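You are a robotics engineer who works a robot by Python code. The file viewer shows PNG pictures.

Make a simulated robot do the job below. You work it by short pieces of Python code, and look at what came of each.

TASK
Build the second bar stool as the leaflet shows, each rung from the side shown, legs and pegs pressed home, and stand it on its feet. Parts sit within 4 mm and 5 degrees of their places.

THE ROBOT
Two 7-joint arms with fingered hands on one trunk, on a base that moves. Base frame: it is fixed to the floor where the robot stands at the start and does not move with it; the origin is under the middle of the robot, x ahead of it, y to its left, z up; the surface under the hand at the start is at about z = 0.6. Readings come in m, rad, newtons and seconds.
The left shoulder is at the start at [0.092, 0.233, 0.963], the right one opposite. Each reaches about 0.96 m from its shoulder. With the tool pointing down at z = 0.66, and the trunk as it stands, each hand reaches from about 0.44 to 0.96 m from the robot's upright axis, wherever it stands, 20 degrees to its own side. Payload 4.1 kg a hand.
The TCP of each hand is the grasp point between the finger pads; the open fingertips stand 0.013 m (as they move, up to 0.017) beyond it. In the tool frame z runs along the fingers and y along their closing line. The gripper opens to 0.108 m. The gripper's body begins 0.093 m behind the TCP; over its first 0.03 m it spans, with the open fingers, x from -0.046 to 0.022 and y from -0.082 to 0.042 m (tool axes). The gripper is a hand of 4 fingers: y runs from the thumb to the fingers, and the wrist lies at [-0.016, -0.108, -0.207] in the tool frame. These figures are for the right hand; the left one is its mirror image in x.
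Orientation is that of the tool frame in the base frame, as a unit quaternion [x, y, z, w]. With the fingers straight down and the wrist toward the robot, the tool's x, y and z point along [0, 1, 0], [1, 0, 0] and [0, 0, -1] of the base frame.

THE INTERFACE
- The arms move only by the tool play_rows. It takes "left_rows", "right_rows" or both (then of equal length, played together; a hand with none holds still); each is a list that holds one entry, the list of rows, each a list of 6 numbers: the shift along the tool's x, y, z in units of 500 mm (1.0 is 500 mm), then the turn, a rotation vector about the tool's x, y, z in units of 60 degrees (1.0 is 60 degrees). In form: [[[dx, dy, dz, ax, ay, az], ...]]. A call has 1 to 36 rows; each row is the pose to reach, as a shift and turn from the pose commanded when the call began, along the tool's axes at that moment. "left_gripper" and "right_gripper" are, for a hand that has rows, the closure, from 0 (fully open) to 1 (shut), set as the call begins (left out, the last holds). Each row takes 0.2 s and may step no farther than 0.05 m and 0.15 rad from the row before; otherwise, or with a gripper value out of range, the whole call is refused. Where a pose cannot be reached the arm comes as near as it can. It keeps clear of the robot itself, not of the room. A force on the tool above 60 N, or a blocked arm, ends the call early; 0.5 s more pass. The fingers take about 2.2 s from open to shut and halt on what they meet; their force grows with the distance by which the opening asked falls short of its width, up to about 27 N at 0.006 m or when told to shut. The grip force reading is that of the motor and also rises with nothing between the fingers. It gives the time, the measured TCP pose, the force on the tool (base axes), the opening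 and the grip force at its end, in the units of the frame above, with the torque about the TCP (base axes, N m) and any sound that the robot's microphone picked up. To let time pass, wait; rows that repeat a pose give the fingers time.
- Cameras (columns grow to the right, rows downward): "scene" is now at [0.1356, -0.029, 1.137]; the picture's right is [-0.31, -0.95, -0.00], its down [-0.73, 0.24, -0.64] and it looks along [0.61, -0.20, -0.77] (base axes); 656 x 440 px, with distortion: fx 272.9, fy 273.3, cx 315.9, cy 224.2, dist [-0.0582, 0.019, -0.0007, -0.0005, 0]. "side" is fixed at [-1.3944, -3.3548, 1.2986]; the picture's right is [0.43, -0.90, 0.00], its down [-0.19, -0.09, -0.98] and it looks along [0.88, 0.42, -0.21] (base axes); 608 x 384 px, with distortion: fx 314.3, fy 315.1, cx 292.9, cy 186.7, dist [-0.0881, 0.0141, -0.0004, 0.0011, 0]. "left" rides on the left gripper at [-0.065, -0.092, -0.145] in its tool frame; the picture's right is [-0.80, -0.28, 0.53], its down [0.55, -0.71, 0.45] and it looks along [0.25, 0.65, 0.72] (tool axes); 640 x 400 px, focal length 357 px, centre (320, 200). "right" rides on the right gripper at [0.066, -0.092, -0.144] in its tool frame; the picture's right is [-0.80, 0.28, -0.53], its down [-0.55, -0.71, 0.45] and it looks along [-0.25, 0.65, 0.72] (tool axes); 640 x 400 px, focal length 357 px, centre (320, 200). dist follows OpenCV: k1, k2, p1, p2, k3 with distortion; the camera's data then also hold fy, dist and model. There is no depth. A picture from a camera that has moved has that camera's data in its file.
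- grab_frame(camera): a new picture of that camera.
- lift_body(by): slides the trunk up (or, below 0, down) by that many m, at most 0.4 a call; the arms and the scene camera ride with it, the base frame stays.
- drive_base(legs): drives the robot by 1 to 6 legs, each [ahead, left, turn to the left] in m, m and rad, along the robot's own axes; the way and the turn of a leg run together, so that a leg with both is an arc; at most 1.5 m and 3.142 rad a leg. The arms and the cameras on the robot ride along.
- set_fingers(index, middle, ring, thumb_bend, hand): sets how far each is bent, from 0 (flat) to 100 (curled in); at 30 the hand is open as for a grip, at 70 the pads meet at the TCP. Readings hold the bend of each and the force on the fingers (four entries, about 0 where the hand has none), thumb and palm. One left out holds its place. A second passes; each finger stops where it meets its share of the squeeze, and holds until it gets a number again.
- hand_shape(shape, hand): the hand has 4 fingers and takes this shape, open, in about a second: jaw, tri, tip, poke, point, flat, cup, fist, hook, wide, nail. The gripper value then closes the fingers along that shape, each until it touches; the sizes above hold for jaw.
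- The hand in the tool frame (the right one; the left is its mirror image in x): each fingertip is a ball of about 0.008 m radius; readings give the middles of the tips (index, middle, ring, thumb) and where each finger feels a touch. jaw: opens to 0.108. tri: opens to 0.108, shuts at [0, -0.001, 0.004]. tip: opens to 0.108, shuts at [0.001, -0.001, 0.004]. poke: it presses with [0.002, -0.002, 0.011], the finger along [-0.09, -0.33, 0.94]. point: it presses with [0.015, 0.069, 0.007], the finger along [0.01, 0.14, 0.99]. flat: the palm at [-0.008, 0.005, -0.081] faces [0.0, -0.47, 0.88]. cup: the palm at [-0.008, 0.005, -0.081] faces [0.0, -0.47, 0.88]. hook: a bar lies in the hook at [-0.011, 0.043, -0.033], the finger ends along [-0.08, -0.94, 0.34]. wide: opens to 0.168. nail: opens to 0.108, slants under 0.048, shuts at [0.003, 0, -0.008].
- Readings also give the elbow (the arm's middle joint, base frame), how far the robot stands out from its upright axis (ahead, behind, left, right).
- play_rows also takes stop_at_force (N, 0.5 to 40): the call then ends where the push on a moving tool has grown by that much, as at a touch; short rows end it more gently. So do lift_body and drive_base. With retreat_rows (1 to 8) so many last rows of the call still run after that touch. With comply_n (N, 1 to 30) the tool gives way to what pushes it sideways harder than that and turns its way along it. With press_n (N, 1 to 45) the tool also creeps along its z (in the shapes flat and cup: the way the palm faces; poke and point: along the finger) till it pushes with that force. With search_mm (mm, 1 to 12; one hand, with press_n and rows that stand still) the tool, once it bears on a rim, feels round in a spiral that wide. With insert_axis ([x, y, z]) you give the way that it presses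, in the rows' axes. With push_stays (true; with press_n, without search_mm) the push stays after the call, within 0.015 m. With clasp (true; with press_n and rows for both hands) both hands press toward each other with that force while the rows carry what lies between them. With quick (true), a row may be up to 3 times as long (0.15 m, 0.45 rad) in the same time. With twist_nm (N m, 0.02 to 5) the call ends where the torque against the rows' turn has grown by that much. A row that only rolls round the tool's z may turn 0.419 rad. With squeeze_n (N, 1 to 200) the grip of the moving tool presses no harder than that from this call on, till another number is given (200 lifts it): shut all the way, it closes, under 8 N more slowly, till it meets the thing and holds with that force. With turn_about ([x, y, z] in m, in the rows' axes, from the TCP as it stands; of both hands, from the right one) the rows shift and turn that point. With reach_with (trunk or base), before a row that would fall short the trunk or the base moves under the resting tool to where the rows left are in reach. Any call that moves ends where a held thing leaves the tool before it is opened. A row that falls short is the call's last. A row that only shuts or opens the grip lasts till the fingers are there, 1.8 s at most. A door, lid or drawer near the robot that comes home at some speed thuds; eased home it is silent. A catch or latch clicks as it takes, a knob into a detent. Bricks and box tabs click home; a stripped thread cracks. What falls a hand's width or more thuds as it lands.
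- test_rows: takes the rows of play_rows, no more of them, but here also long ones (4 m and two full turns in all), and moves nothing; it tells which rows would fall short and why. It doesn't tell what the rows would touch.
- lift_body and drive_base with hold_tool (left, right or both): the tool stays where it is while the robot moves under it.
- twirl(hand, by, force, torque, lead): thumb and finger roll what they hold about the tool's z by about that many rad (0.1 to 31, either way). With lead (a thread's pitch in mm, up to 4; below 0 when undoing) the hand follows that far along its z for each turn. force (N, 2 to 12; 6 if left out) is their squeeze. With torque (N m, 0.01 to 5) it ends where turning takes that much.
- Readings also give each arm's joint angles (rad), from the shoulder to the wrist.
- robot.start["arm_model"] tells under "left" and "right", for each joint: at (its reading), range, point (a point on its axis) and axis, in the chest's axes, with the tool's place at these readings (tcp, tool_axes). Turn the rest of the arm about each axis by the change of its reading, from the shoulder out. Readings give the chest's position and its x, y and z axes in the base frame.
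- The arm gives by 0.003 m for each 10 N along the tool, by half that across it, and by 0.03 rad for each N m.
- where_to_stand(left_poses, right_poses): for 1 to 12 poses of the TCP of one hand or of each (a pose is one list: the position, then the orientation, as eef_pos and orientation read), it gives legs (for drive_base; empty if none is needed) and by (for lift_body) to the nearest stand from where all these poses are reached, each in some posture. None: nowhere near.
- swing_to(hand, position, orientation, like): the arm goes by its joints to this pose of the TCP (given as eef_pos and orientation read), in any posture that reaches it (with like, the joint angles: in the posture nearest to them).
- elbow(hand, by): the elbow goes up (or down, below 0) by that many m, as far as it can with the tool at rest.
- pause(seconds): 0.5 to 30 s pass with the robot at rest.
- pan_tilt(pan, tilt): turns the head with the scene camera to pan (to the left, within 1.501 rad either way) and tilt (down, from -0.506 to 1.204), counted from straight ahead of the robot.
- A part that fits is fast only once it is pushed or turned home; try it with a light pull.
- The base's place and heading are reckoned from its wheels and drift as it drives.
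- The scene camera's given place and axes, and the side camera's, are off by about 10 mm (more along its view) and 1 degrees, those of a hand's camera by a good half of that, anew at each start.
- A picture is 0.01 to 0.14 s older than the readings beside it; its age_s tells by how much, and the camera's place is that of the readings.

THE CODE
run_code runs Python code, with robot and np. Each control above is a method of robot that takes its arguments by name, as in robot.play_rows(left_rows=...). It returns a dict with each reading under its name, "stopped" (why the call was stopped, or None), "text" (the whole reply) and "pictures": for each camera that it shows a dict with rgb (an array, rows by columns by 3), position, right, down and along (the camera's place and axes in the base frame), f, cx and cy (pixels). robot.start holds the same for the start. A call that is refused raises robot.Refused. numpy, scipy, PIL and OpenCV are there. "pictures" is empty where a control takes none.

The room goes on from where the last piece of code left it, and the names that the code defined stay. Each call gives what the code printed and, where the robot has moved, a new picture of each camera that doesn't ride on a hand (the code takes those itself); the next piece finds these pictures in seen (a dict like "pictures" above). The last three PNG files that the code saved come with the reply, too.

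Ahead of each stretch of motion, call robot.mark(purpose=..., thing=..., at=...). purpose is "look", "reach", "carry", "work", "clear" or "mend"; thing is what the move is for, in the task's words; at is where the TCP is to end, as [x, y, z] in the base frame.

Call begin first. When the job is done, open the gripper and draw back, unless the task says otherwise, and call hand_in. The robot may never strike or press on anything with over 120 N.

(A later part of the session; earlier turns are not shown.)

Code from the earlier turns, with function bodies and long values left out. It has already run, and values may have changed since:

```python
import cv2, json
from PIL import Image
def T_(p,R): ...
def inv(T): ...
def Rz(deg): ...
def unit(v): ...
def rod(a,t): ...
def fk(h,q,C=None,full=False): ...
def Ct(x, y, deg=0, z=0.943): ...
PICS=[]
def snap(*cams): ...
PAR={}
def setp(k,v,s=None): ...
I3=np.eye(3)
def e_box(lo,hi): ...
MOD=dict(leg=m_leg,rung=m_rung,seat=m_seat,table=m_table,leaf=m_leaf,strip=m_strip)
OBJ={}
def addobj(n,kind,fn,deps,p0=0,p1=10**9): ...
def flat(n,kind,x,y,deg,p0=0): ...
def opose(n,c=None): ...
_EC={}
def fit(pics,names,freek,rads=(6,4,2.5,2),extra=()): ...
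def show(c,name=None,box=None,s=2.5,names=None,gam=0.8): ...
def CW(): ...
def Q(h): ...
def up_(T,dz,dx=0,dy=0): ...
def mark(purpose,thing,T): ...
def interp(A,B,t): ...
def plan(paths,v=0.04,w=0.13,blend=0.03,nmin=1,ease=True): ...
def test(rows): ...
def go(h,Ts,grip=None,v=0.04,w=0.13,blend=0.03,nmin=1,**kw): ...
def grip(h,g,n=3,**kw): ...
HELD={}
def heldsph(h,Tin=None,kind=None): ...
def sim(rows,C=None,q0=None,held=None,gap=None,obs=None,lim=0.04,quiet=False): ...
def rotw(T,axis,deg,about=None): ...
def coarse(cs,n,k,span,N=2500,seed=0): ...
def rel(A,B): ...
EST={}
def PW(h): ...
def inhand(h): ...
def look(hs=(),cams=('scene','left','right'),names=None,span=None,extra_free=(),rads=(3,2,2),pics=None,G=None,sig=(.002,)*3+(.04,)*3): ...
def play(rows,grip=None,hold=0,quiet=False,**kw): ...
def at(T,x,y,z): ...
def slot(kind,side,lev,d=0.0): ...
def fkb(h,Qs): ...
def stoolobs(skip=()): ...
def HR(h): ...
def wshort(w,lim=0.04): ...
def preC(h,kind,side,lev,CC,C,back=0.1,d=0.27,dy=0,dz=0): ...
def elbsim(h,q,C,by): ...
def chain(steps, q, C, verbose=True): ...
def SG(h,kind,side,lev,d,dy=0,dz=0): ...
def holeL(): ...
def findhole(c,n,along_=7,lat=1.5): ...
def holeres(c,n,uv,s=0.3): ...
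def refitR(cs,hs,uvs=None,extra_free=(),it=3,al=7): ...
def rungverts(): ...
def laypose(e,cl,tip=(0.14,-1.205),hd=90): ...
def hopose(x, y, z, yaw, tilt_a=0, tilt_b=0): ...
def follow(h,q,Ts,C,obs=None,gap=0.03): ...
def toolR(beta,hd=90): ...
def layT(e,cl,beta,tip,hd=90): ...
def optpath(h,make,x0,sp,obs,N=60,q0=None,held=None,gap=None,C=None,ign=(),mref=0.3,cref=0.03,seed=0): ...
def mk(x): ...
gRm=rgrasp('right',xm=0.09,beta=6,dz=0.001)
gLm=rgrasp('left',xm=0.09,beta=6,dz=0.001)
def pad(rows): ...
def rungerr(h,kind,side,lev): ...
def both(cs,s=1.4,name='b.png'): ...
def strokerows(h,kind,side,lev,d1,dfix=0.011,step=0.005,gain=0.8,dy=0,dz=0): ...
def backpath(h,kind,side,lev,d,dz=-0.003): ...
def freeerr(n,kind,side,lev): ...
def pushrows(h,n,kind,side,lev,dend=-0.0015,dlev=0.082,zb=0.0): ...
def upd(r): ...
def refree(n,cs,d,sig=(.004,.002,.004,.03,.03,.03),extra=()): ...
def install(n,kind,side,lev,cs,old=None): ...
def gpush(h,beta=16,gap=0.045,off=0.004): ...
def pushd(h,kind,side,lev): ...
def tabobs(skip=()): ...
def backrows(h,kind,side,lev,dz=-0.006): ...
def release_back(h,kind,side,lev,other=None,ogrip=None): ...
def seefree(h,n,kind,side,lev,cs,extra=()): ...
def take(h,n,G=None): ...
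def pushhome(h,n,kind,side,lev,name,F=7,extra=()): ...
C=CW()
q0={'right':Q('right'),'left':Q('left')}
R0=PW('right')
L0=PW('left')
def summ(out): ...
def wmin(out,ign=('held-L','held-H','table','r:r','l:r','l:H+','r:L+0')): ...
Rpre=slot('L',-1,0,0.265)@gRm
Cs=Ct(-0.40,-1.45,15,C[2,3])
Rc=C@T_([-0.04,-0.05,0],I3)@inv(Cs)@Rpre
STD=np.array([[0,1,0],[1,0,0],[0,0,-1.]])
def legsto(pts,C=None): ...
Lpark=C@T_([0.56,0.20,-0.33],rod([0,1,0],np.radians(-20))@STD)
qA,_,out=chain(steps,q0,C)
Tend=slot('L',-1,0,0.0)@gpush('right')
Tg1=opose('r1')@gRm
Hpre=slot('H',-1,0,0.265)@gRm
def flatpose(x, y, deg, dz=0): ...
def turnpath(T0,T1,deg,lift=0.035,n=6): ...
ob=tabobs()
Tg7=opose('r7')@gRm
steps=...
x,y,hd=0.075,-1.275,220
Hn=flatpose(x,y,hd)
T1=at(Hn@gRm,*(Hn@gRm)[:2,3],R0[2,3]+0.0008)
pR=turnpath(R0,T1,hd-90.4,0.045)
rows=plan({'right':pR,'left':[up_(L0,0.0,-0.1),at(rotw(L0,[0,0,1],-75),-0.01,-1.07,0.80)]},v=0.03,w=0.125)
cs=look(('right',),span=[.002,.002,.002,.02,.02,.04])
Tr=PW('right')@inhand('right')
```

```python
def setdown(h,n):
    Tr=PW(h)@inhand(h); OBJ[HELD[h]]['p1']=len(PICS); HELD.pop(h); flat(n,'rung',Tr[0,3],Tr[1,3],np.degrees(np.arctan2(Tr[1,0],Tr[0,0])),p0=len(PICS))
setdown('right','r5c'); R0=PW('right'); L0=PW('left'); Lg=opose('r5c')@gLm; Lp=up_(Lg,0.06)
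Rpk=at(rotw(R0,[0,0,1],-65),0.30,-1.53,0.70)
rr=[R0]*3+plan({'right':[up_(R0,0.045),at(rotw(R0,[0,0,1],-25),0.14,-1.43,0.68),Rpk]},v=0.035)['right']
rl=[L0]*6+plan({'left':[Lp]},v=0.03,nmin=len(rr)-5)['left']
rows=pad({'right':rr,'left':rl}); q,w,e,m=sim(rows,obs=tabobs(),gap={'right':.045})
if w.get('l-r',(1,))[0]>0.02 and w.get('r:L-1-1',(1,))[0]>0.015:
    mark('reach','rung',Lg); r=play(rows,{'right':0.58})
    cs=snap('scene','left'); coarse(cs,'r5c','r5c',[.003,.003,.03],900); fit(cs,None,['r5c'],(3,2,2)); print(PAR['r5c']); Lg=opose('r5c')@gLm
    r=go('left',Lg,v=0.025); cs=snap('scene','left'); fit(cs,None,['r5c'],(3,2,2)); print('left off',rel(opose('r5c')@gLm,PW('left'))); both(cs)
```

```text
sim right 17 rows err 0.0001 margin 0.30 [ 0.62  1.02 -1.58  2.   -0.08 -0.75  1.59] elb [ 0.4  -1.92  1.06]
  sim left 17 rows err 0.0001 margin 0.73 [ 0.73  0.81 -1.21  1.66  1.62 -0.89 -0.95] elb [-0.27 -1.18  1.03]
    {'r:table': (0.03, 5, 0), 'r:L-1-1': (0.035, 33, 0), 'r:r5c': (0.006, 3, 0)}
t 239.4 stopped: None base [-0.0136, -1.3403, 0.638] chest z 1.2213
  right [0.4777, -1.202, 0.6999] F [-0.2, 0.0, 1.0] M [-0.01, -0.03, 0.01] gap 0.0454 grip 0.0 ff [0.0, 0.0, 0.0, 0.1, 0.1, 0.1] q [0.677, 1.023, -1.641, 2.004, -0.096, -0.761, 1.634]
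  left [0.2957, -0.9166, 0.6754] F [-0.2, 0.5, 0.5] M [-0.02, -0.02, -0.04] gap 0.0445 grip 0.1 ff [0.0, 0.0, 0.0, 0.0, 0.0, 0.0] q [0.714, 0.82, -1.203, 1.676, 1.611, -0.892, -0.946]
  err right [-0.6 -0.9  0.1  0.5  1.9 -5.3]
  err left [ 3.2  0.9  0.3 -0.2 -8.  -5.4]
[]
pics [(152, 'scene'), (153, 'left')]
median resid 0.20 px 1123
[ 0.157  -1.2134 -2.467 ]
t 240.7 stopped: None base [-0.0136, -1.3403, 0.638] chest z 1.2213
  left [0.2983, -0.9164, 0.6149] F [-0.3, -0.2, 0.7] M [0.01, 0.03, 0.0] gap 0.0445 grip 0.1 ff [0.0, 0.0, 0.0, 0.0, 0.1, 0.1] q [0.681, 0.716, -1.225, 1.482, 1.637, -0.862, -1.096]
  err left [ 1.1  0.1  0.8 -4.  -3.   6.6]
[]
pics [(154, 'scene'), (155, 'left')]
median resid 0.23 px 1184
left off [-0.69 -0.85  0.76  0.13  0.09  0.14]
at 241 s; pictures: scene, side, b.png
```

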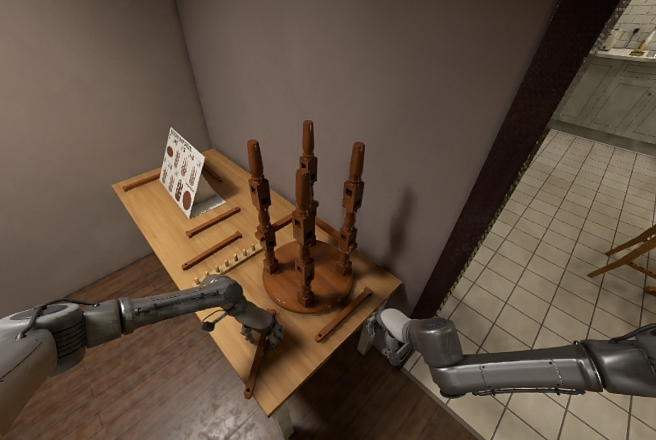

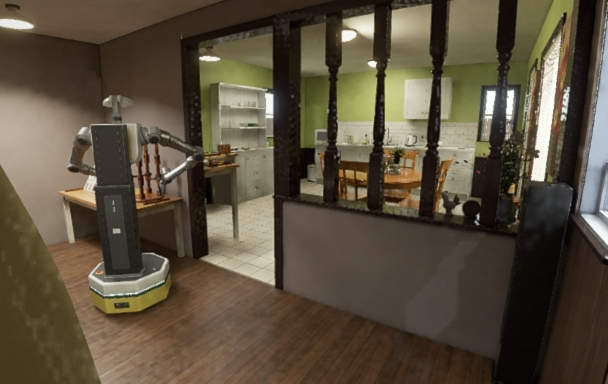

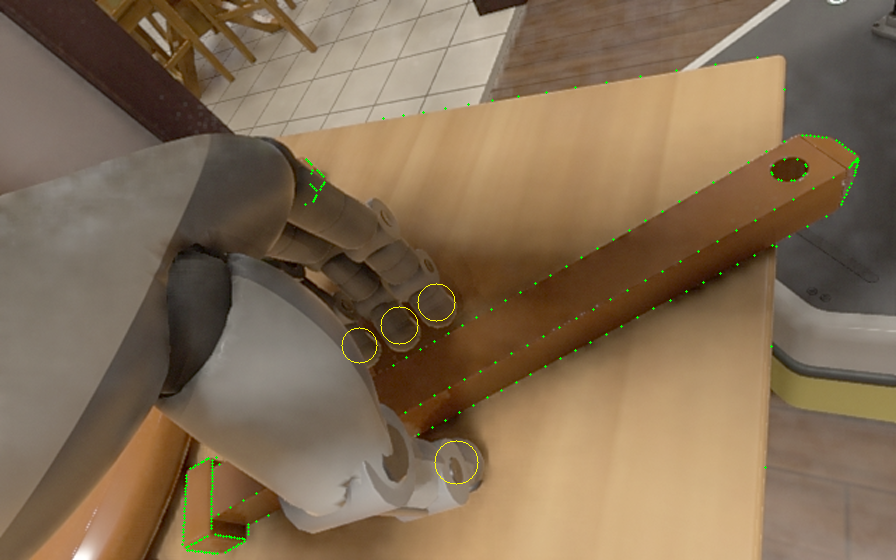

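```python
mark('reach','rung',PW('left')); r=grip('left',1.0,4); take('left','r5c')
gLn=T_([0,0.003,0],Rz(1.0))@gLm; print(rel(inv(gLm),inv(gLn)))
C=CW(); q0={'right':Q('right'),'left':Q('left')}; L0=PW('left'); ob=tabobs()
for dz in (0.08,0.12):
  for eb in (0,0.05):
    print('== dz',dz,'elbow',eb); Cz=up_(C,dz); Lu=up_(L0,dz); Lpre=slot('H',-1,0,0.265)@gLn
    pL=[at(rotw(Lu,[0,0,1],70),0.03,-1.25,Lu[2,3]+0.05),at(rotw(Lpre,[0,0,1],-15),0.05,-1.25,0.815),Lpre]
    steps=[('C',Cz),('elb','left',eb),('carry',{'left':pL},{'left':heldsph('left')},0.045,ob),
       ('stroke',{'left':[slot('H',-1,0,0.133)@gLn]},{},0.02,ob),
       ('back',{'left':[slot('H',-1,0,0.14)@gpush('left')]},{},0.045,ob),
       ('push',{'left':[slot('H',-1,0,0.0)@gpush('left')]},{},0.045,ob)]
    chain(steps,q0,C)
```

```text
t 243.2 stopped: None base [-0.0136, -1.3403, 0.638] chest z 1.2213
  left [0.2984, -0.9169, 0.6153] F [-0.5, 0.4, 0.5] M [-0.04, 0.0, -0.05] gap 0.0119 grip 26.9 ff [14.7, 6.9, 4.2, 0.0, 25.7, 0.1] q [0.682, 0.717, -1.227, 1.485, 1.634, -0.86, -1.093]
  tips [[-0.0097, 0.0124, 0.0038], [0.009, 0.0142, 0.0044], [0.0268, 0.012, 0.0007], [-0.0001, -0.0164, 0.0028]] ['left_mean force: [-0.05, -0.04, 0.17]', 'left_touch: [[-0.009, 0.0085, 0.0039], [0.0088, 0.0078, 0.0047], [0.0275, 0.0076, -0.0001], [0.0003, -0.0127, 0.0027]]', 'right_mean force: [0.11, 0.04, -0.03]']
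[-0.05 -3.    0.   -0.    0.   -1.  ]
== dz 0.08 elbow 0
elb left [ 0.68  0.72 -1.23  1.48  1.63 -0.86 -1.09] [-0.25 -1.2   1.08]
carry 21 l m0.34 e0.000 [0.08, 0.1, -0.59, 1.88, -0.5, -1.67, 1.35] 
      {'l:held-L-1-1': (0.012, 17)}
stroke 5 l m0.34 e0.000 [0.35, -0.06, -0.6, 1.49, -0.49, -1.63, 1.46] 
      {'l:body': (-0.0, 20), 'l:L-1-1': (0.015, 0)}
back 6 l m0.36 e0.000 [-0.06, 0.12, -0.64, 1.97, -0.53, -1.49, 1.46] 
      {'l:L-1-1': (0.031, 0), 'l:body': (0.003, 20)}
push 6 l m0.34 e0.000 [0.23, -0.06, -0.64, 1.59, -0.54, -1.49, 1.55] 
      {'l:body': (-0.006, 21), 'l:L-1-1': (0.011, 0)}
== dz 0.08 elbow 0.05
elb left [ 0.88  0.75 -1.54  1.48  1.88 -0.65 -1.16] [-0.21 -1.18  1.13]
carry 21 l m0.26 e0.000 [0.16, 0.26, -0.74, 1.91, -0.36, -1.75, 1.54] 
      {'l:held-L-1-1': (0.012, 17)}
stroke 5 l m0.26 e0.000 [0.42, 0.07, -0.75, 1.53, -0.32, -1.7, 1.61] 
      {'l:L-1-1': (0.015, 0), 'l:body': (0.033, 20)}
back 6 l m0.31 e0.000 [0.03, 0.29, -0.78, 2.0, -0.43, -1.58, 1.65] 
      {'l:L-1-1': (0.031, 0), 'l:body': (0.036, 20)}
push 6 l m0.42 e0.000 [0.31, 0.08, -0.79, 1.62, -0.4, -1.57, 1.71] 
      {'l:L-1-1': (0.011, 0), 'l:body': (0.03, 20)}
== dz 0.12 elbow 0
elb left [ 0.68  0.72 -1.23  1.48  1.63 -0.86 -1.09] [-0.25 -1.2   1.12]
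carry 21 l m0.46 e0.000 [0.03, 0.06, -0.56, 1.78, -0.55, -1.53, 1.36] 
      {'l:held-L-1-1': (0.012, 17), 'l:body': (0.034, 20)}
stroke 5 l m0.31 e0.000 [0.31, -0.09, -0.56, 1.38, -0.54, -1.51, 1.48] 
      {'l:body': (-0.009, 20), 'l:L-1-1': (0.015, 0)}
back 6 l m0.33 e0.000 [-0.1, 0.09, -0.61, 1.86, -0.57, -1.36, 1.47] 
      {'l:L-1-1': (0.031, 0), 'l:body': (-0.008, 21)}
push 6 l m0.31 e0.000 [0.19, -0.09, -0.6, 1.48, -0.59, -1.36, 1.57] 
      {'l:body': (-0.014, 21), 'l:L-1-1': (0.011, 0)}
== dz 0.12 elbow 0.05
elb left [ 0.88  0.75 -1.54  1.48  1.88 -0.65 -1.16] [-0.21 -1.18  1.17]
carry 21 l m0.38 e0.000 [0.11, 0.22, -0.72, 1.8, -0.41, -1.62, 1.54] 
      {'l:held-L-1-1': (0.012, 17)}
stroke 5 l m0.38 e0.000 [0.38, 0.03, -0.73, 1.42, -0.38, -1.59, 1.62] 
      {'l:body': (0.022, 20), 'l:L-1-1': (0.015, 0)}
back 6 l m0.42 e0.000 [-0.01, 0.25, -0.76, 1.88, -0.48, -1.45, 1.66] 
      {'l:L-1-1': (0.031, 0), 'l:body': (0.026, 20)}
push 6 l m0.44 e0.000 [0.27, 0.04, -0.76, 1.51, -0.45, -1.45, 1.72] 
      {'l:body': (0.022, 20), 'l:L-1-1': (0.011, 0)}
at 243 s; pictures: scene, side
```

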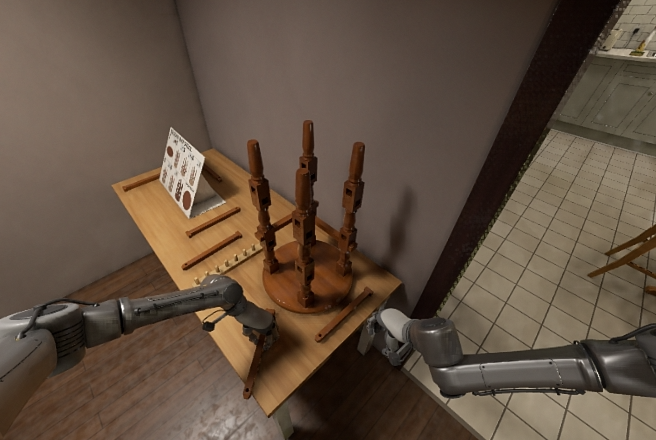

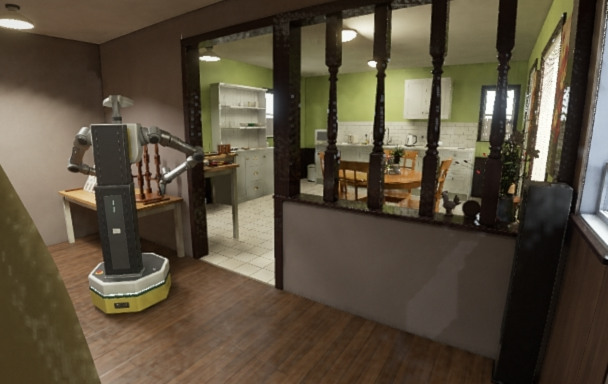

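```python
mark('carry','rung',Lpre); r=upd(robot.lift_body(by=0.10)); EST.clear()
Lu=PW('left'); pL=[at(rotw(Lu,[0,0,1],70),0.03,-1.25,0.78),at(rotw(Lpre,[0,0,1],-15),0.05,-1.25,0.815),Lpre]
rows=plan({'left':pL},v=0.035,w=0.125); sim(rows,obs=ob)
t=test({'left':rows['left']+[slot('H',-1,0,d)@gLn for d in (0.22,0.18,0.133)]})
if 'fall' not in t['text'] or 'no row' in t['text'].lower():
    r=play(rows)
    cs=look(('left',),span=[.002,.002,.002,.02,.02,.04],G={'left':inv(gLn)}); print(rel(inv(gLm),inhand('left'))); rungerr('left','H',-1,0); both(cs)
```

```text
sim left 22 rows err 0.0001 margin 0.38 [ 0.07  0.11 -0.61  1.84 -0.5  -1.62  1.39] elb [-0.26 -1.47  0.94]
    {'l:held-L-1-1': (0.012, 17, 21)}
  test: every row is in reach
left fingertips at the last pose, as now bent (base frame): [[0.443, -0.911, 0.824], [0.424, -0.909, 0.822], [0.407, -0.907, 0.824], [0.43, -0.94, 0.824]]
t 249.9 stopped: None base [-0.0136, -1.3403, 0.638] chest z 1.3194
  left [0.3018, -0.9022, 0.8267] F [-0.8, -0.3, -1.6] M [-0.02, 0.06, 0.01] gap 0.0111 grip 26.6 ff [13.7, 6.2, 5.1, 0.0, 25.2, 0.1] q [0.103, 0.195, -0.682, 1.864, -0.428, -1.667, 1.484]
  err left [ 0.8 -1.6 -1.4  0.5  3.7 -1.6]
[]
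pics [(156, 'scene'), (157, 'left'), (158, 'right')]
median resid 0.22 px 2042
  inhand left change [  0.9   1.9  -0.5  -1.6  14.8 -60.5] sd [0.3 0.1 0.1 7.9 3.3 2.3]
  pic d [array([ 0.4,  0. ,  0. ,  0.3,  0.7, -0.5]), array([ 1. ,  0.1, -0.2,  2.1, -0.3, -1.4]), array([ 0.6,  0.7, -0.6, -0.8,  0.6,  1.1])]
[-0.75 -7.06  1.88 -0.28  0.84  2.46]
  d 265.6 tip(x,y,z) [-14.1  12.3  -0.1] head(y,z) [-3.3  2.7] rot [-0.14  0.62  3.55]
at 250 s; pictures: scene, side, b.png
```

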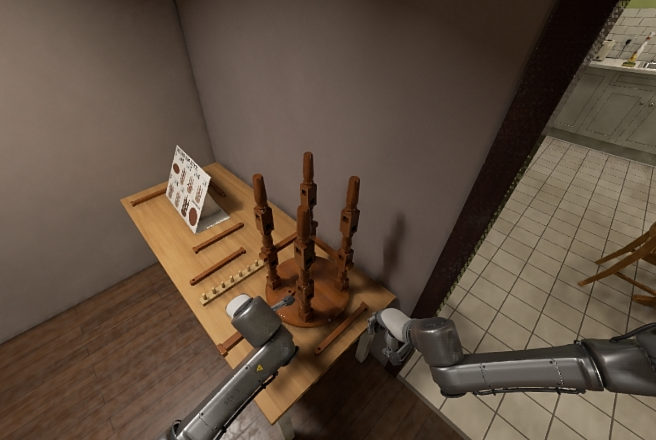

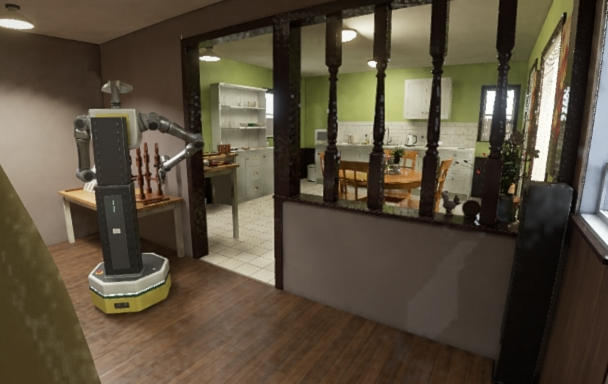

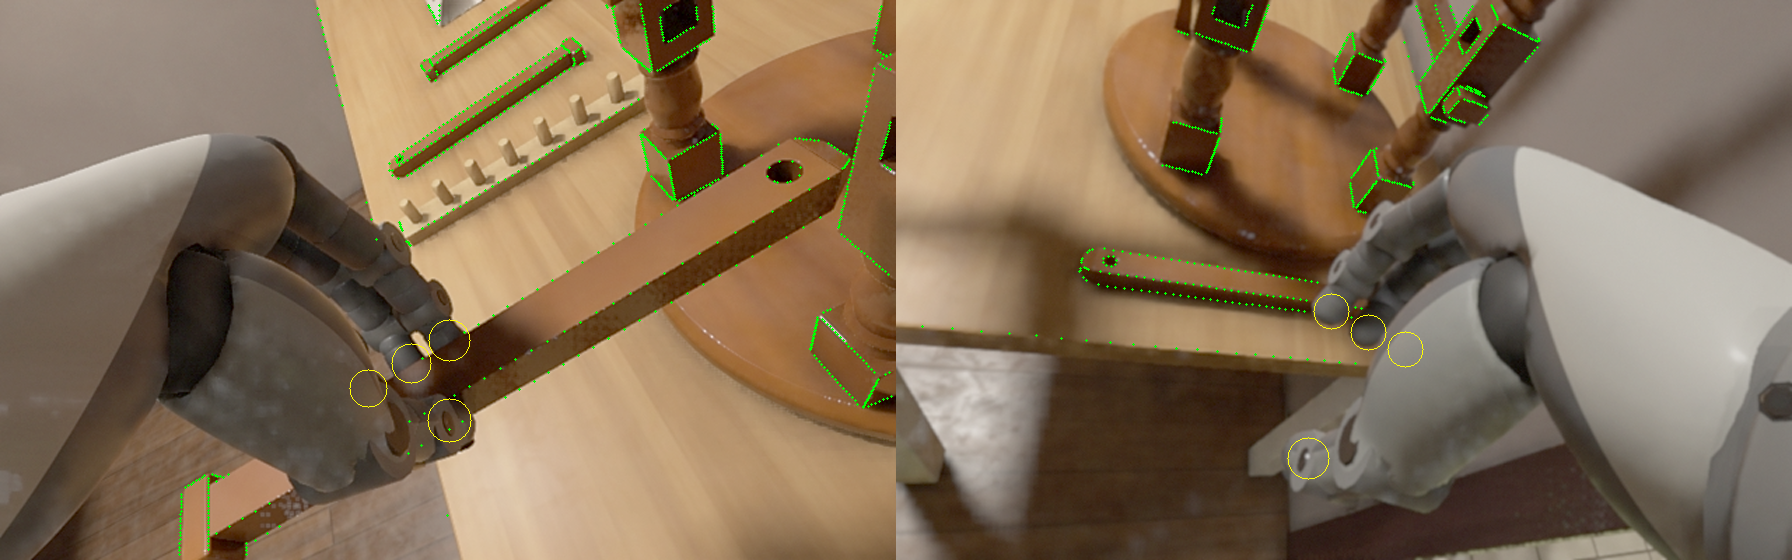

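```python
gLn=inv(inv(gLm)@T_([0,-0.0063,0],Rz(1.9))); gRn=inv(inv(gRm)@T_([0,0.004,0],Rz(-1.5)))
rr=strokerows('left','H',-1,0,0.133,dfix=0.009,gain=0.88)
mark('work','rung into the legs',rr[-1]); r=play({'left':rr},stop_at_force=5)
cs=look(('left',),span=[.001,.001,.001,.02,.02,.02]); print(rel(inv(gLm),inhand('left'))); A=rungerr('left','H',-1,0)
if not r['stopped'] and -A[0,3]<0.14:
    nL=release_back('left','H',-1,0); cs=snap('scene','left','right'); seefree('left',nL,'H',-1,0,cs)
both(cs)
```

```text
t 256.1 stopped: None base [-0.0136, -1.3403, 0.638] chest z 1.3204
  left [0.4333, -0.9261, 0.8257] F [0.1, 0.0, -0.4] M [-0.02, -0.05, -0.01] gap 0.011 grip 27.0 ff [14.7, 5.6, 5.3, 0.1, 25.3, 0.0] q [0.382, 0.068, -0.749, 1.511, -0.339, -1.616, 1.58]
  err left [ 0.1 -0.  -0.6  3.7 -3.7  1.7]
[]
pics [(159, 'scene'), (160, 'left'), (161, 'right')]
median resid 0.23 px 1845
  inhand left change [ -0.2  -0.3  -0.5 -16.7  -2.8  11.6] sd [0.2 0.1 0.1 6.9 2.1 1.6]
  pic d [array([ 0.4, -0. , -0. ,  0. ,  0.8, -0.3]), array([ 0.3, -0.6, -0.4,  0.1,  0.7,  0.6]), array([ 0.7,  0.8, -0.5, -1.1,  0.6,  1.3])]
[-0.7  -6.35  2.02  0.74  0.66  1.9 ]
  d 132.3 tip(x,y,z) [119.7  -1.    0.5] head(y,z) [0.5 0.8] rot [ 0.74  0.07 -0.36]
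  sim left 10 rows err 0.0001 margin 0.39 [ 0.    0.26 -0.77  1.92 -0.46 -1.5   1.66] elb [-0.32 -1.45  0.94]
    {'l:L-1-1': (0.014, 0, 2), 'l:body': (0.03, 20, 2)}
t 259.7 stopped: None base [-0.0136, -1.3403, 0.638] chest z 1.32
  left [0.2916, -0.9352, 0.813] F [0.1, 0.1, -0.3] M [0.02, -0.01, -0.02] gap 0.0449 grip 0.2 ff [0.0, 0.0, 0.0, 0.0, 0.0, 0.0] q [0.012, 0.291, -0.792, 1.932, -0.447, -1.506, 1.698]
  err left [ 2.6  1.3  1.7  3.4  0.8 -7.3]
[]
pics [(162, 'scene'), (163, 'left'), (164, 'right')]
median resid 0.22 px 2165
  d 132.1 tip(x,y,z) [119.7  -1.1   3.5] head(y,z) [ 2.9 -5.4] rot [ 0.52 -2.03 -0.9 ]
  finger (np.float64(0.1399), array([ 0.0029, -0.0091]))
at 260 s; pictures: scene, side, b.png
```

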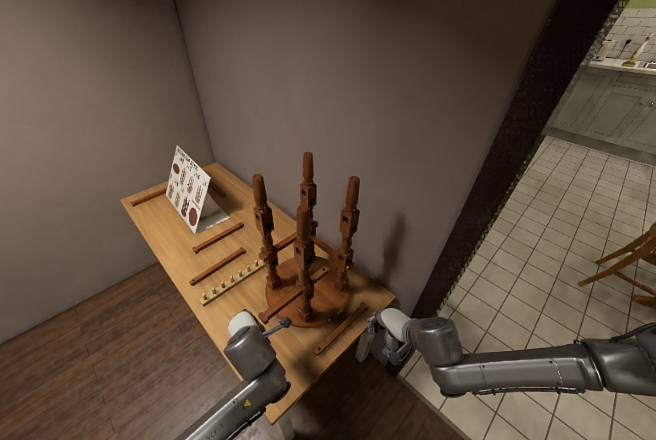

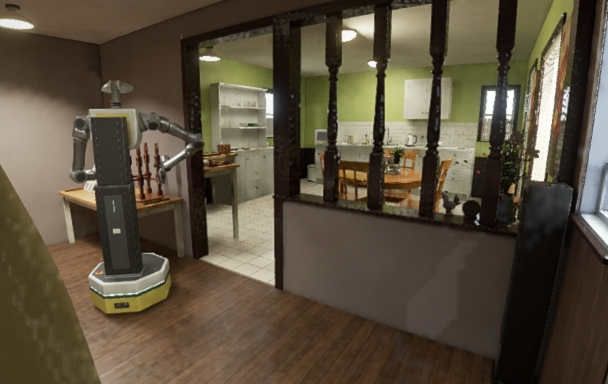

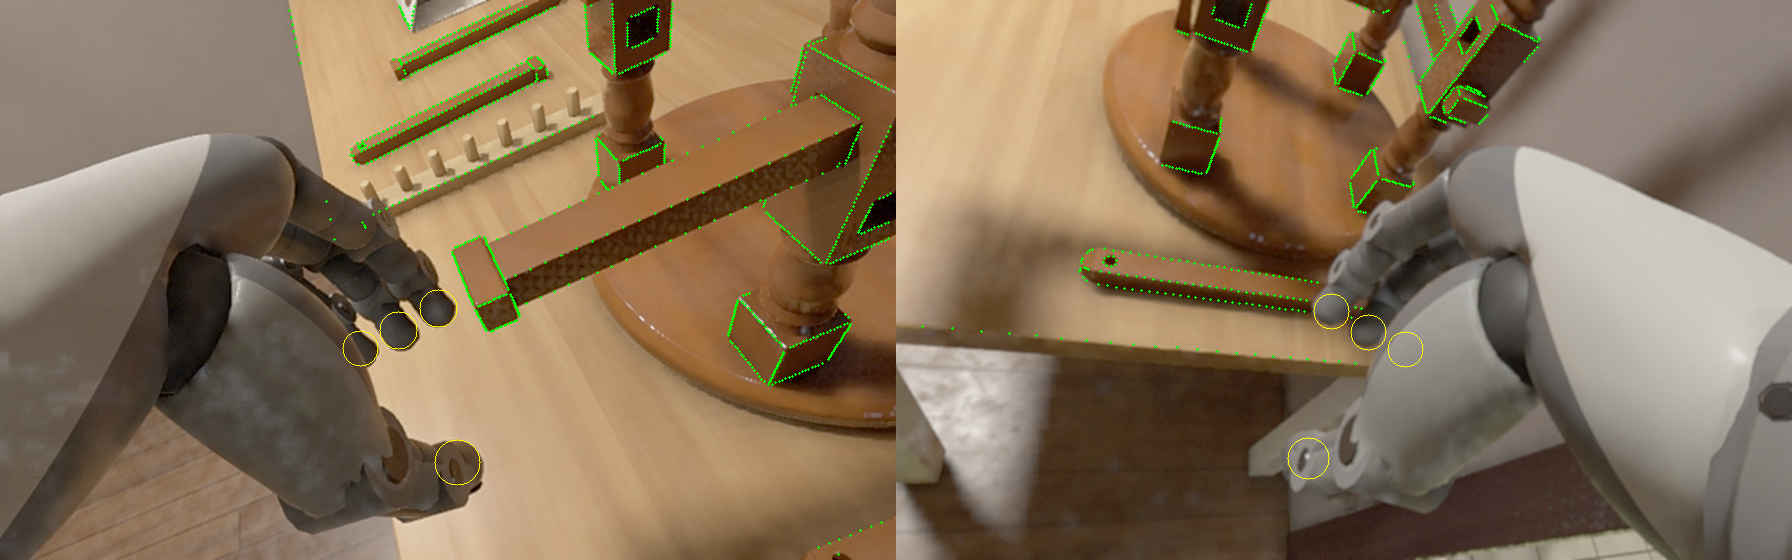

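```python
cs=pushhome('left',nL,'H',-1,0,'H-0')
show(cs[0],'a.png',box=(180,170,440,350),s=5)
```

```text
t 266.1 stopped: None base [-0.0136, -1.3403, 0.638] chest z 1.3204
  left [0.4333, -0.957, 0.8239] F [-3.2, 1.4, -0.4] M [0.05, 0.05, 0.13] gap 0.0455 grip 0.1 ff [4.2, 0.1, 0.1, 0.0, 0.0, 0.0] q [0.349, 0.14, -0.88, 1.597, -0.328, -1.567, 1.829]
  err left [-0.7  0.9 -3.2  4.  -4.5 -7.2]
[]
[[-0.0138, 0.0305, 0.0105], None, None, None] (np.float64(-0.0012), array([ 0.0031, -0.0002]))
pics [(165, 'scene'), (166, 'left'), (167, 'right')]
median resid 0.24 px 1945
  flush (mm) [-0.2  0.  -0.3]
at 266 s; pictures: scene, side, b.png, a.png
```

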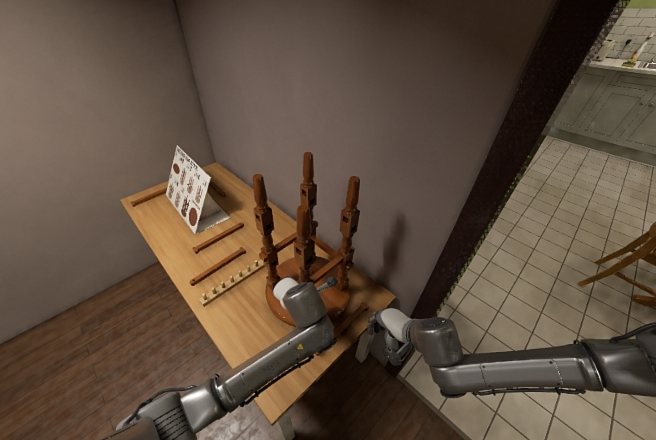

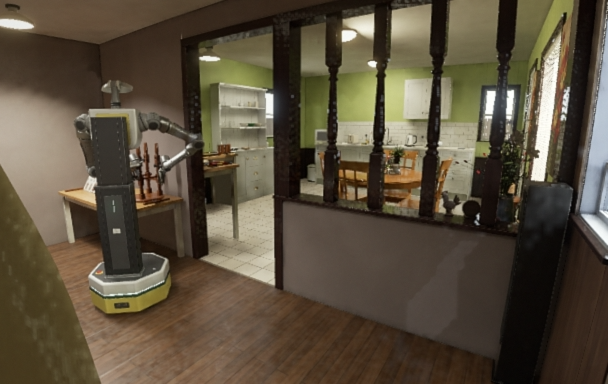

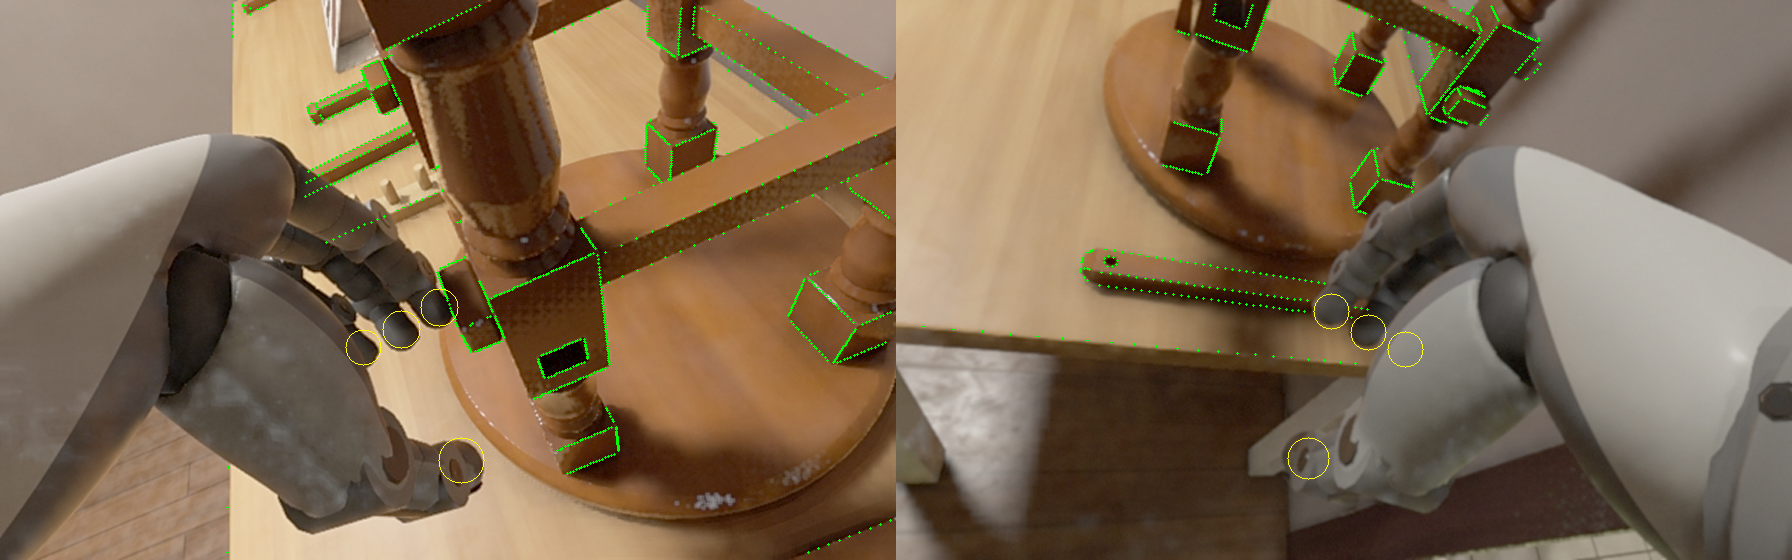

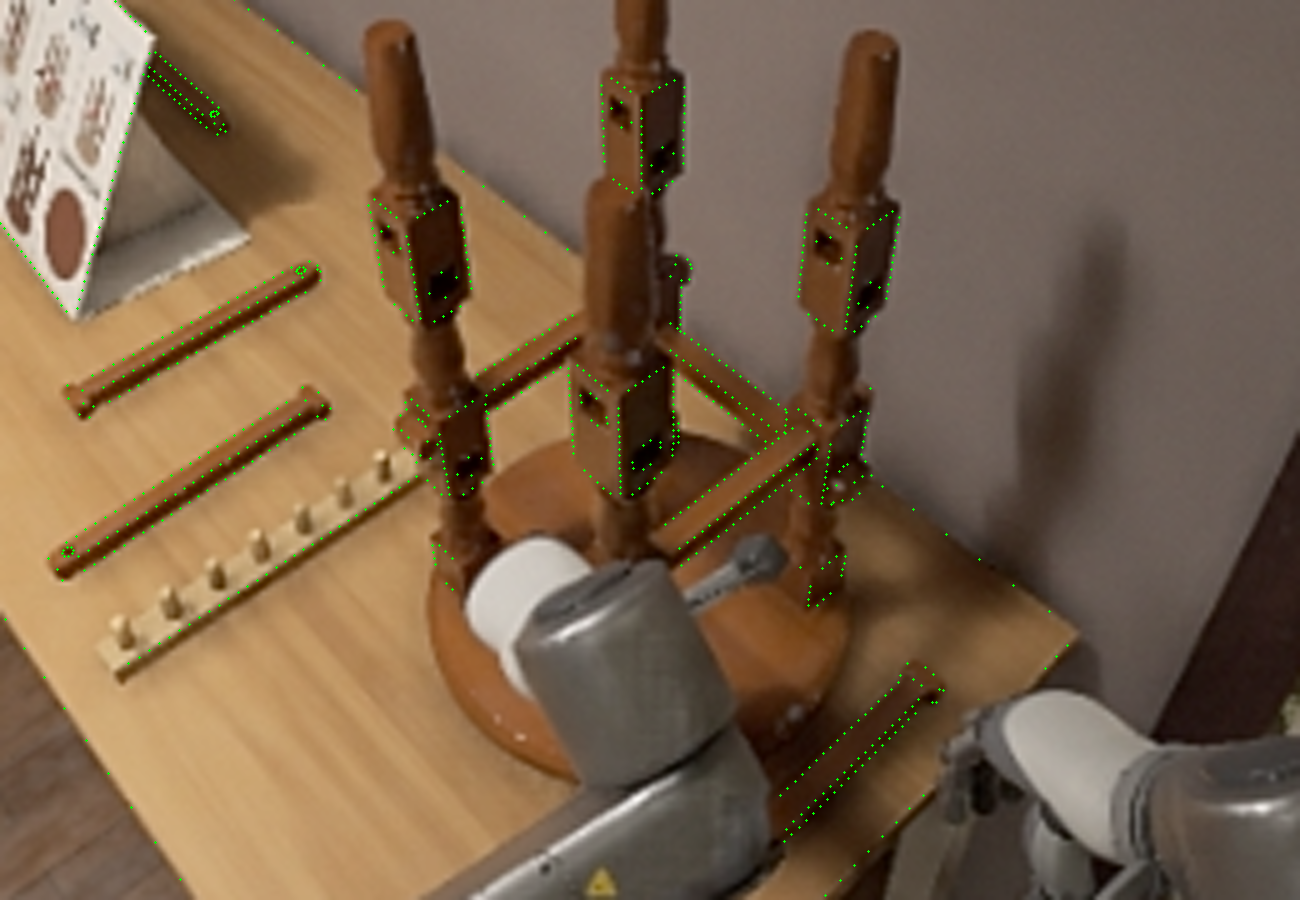

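```python
def m_peg(s,cp=None):
    # frame: origin at the underside of the head, z up; s = head radius, head length, shaft radius, shaft length, top radius
    R,Lh,r,Ls,Rt=s; a=np.arctan2(cp[1],cp[0]); d=np.hypot(cp[0],cp[1]); E=[]; v=np.r_[unit(np.r_[cp[:2],0])]
    for rad,z0,z1 in((R,0.001,Lh-0.002),(r,-Ls+0.003,-0.001)):
        for sg in(1,-1):
            b=a+sg*np.arccos(min(rad/max(d,1e-4),1)); n=np.array([np.cos(b),np.sin(b),0]); E.append(np.r_[n*rad+[0,0,z0],n*rad+[0,0,z1],unit(cp),-unit(cp)])
    for rad,z,rng_ in((Rt,Lh,np.linspace(np.pi*.55,np.pi*1.45,5)),(R,0,np.linspace(-np.pi*.45,np.pi*.45,5))):
        for b0,b1 in zip(rng_[:-1],rng_[1:]): E.append(np.r_[rad*np.cos(a+b0),rad*np.sin(a+b0),z,rad*np.cos(a+b1),rad*np.sin(a+b1),z,unit(cp),-unit(cp)])
    return np.array(E),[]
MOD['peg']=m_peg; setp('peg',[0.0067,0.027,0.0045,0.02,0.006],[.001,.004,.001,.004,.001])
Ts=opose('SP'); ims=[]
for pid,box in ((109,(330,170,590,340)),(106,(390,30,640,220)),(144,(280,180,560,290))):
    ims.append(cv2.resize(show(PICS[pid],box=box,s=5,names=[],gam=0.9),None,fx=1300/(5*(box[2]-box[0])),fy=1300/(5*(box[2]-box[0]))))
Image.fromarray(np.vstack([im[:,:1299] for im in ims[:2]])).save('a.png')
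show(PICS[96],'b.png',box=(190,20,240,70),s=14,names=[])
```

```text
at 266 s; pictures: a.png, b.png
```

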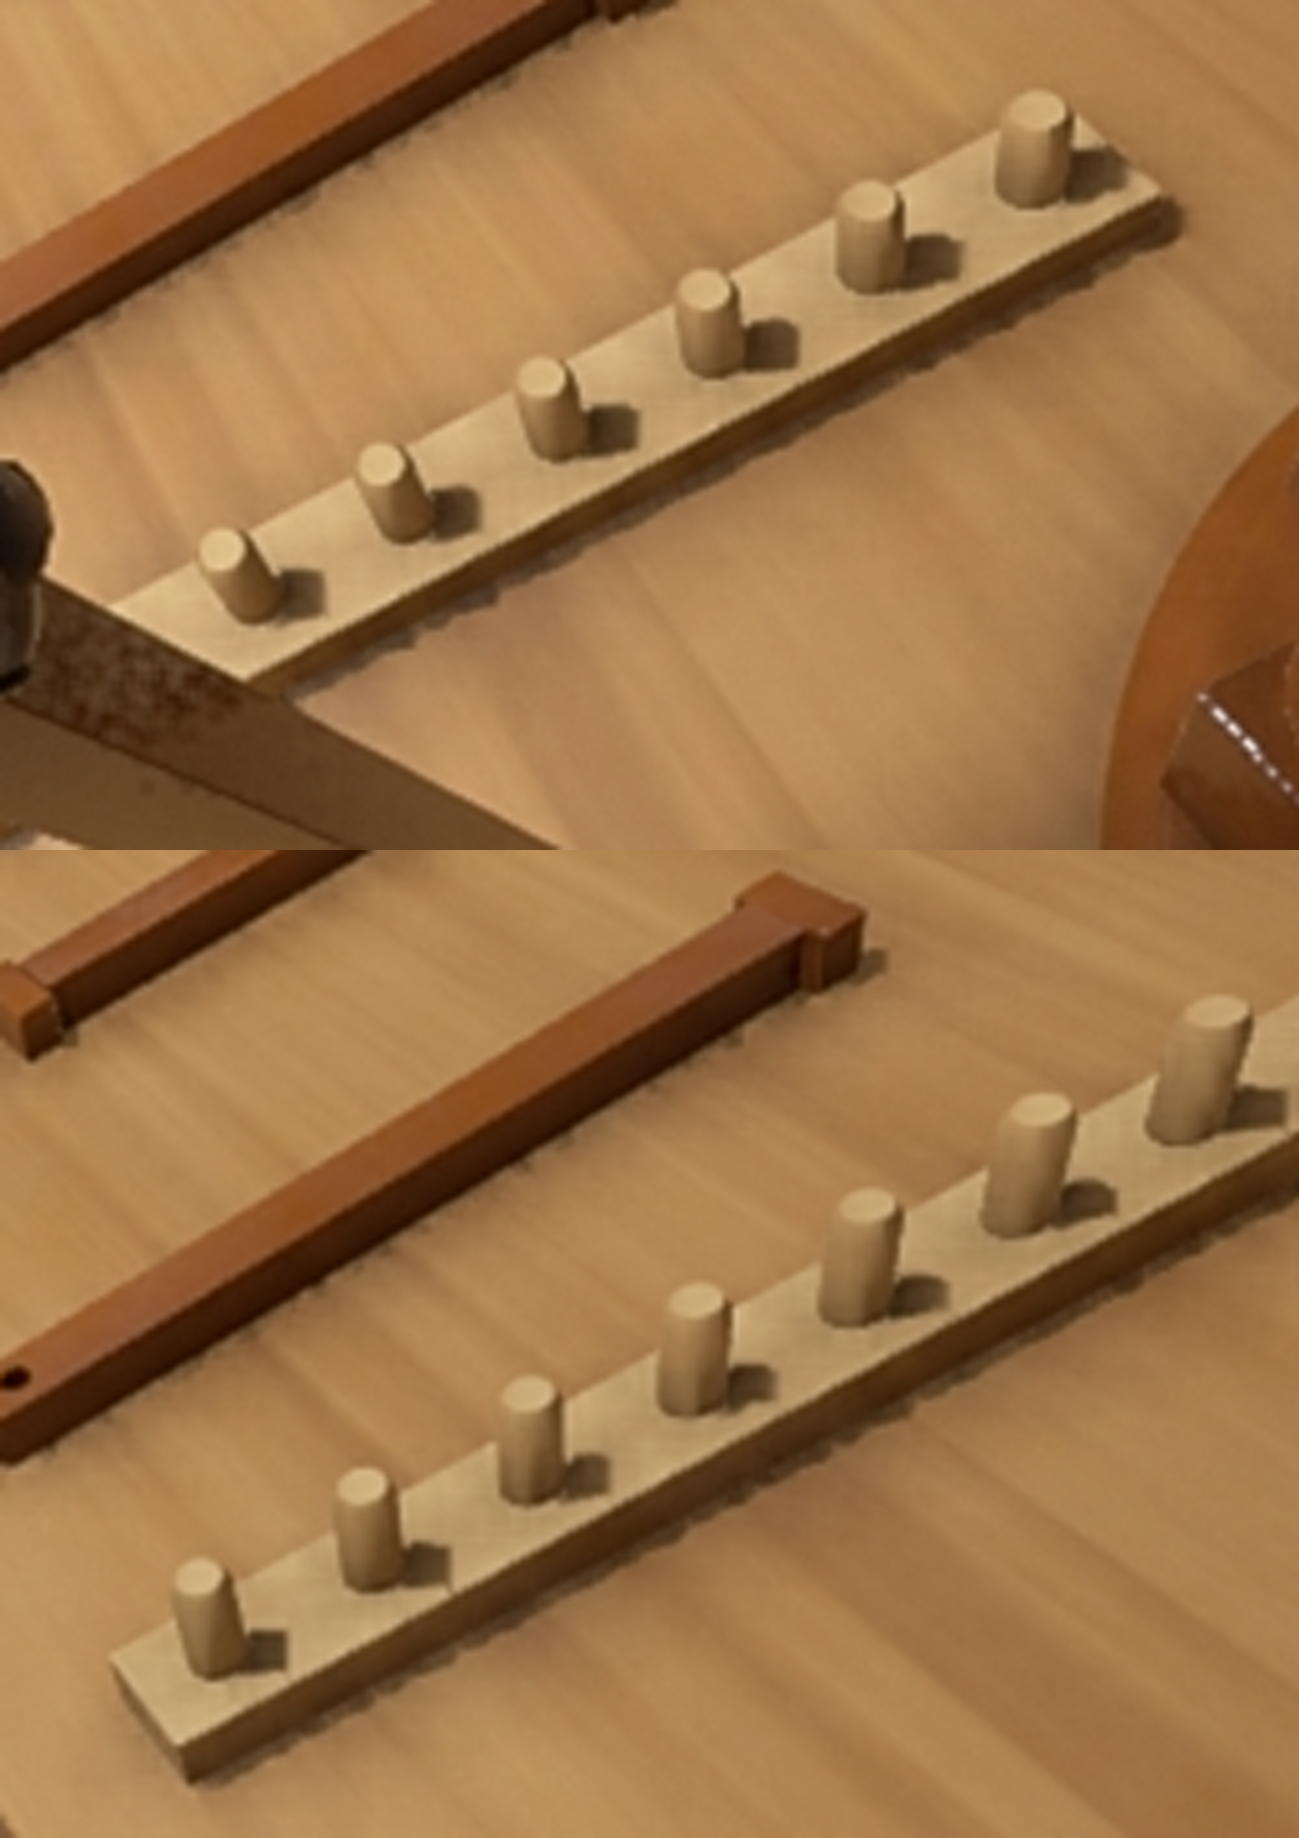

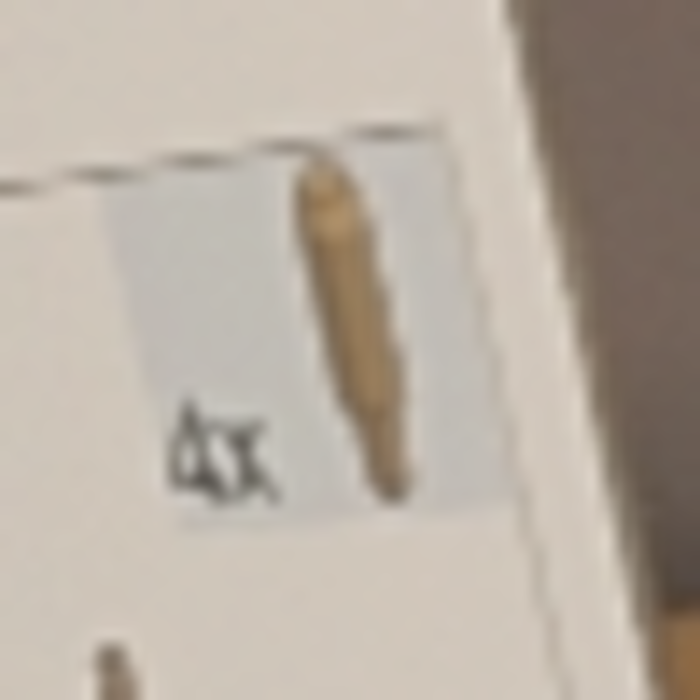

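```python
setp('peg',[0.0067,0.03,0.0045,0.016,0.0053],[.001,.004,.001,.004,.001])
def m_strip(s,cp=None):
    b=([0,-s[1]/2,0],[s[0],s[1]/2,s[2]]); return np.array([e for e in e_box(*b) if e[2]>0 or e[5]>0]),[b]
MOD['strip']=m_strip; _EC.clear()
for i in range(8):
    n='p%d'%i; setp(n,[0.0,0.0],[.0012,.0012])
    addobj(n,'peg',lambda p,c=None,i=i,n=n:OBJ['SP']['fn'](p,c)@T_([0.02+0.04*i+p[n][0],p[n][1],p['strip'][2]],I3),[n,'SP'],0)
PN=['p%d'%i for i in range(8)]; pp=[PICS[i] for i in (100,106,109,110,104,107,157,163)]
for it in range(2): sd=fit(pp,None,PN+['peg'],(3,2,1.5))
print(PAR['peg'],sd['peg']); print([(PAR[n]*1000).round(1).tolist() for n in PN]); print([opose(n)[:3,3].round(4).tolist() for n in PN])
Image.fromarray(np.vstack([show(PICS[109],box=(330,170,590,340),s=5,names=PN,gam=0.9),show(PICS[106],box=(380,30,640,220),s=5,names=PN,gam=0.9)])).save('a.png')
```

```text
median resid 0.22 px 6054
median resid 0.22 px 6056
[0.0068 0.0304 0.0045 0.016  0.005 ] [0.     0.0002 0.001  0.004  0.0002]
[[0.6, 0.4], [0.6, 0.5], [0.5, 0.3], [0.4, 0.2], [0.3, 0.1], [0.3, 0.1], [0.3, 0.1], [0.4, -0.1]]
[[0.0366, -0.9428, 0.6174], [0.0765, -0.9425, 0.6174], [0.1165, -0.9426, 0.6174], [0.1563, -0.9426, 0.6174], [0.1963, -0.9426, 0.6174], [0.2362, -0.9424, 0.6174], [0.2763, -0.9424, 0.6174], [0.3163, -0.9425, 0.6174]]
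at 266 s; pictures: a.png
```

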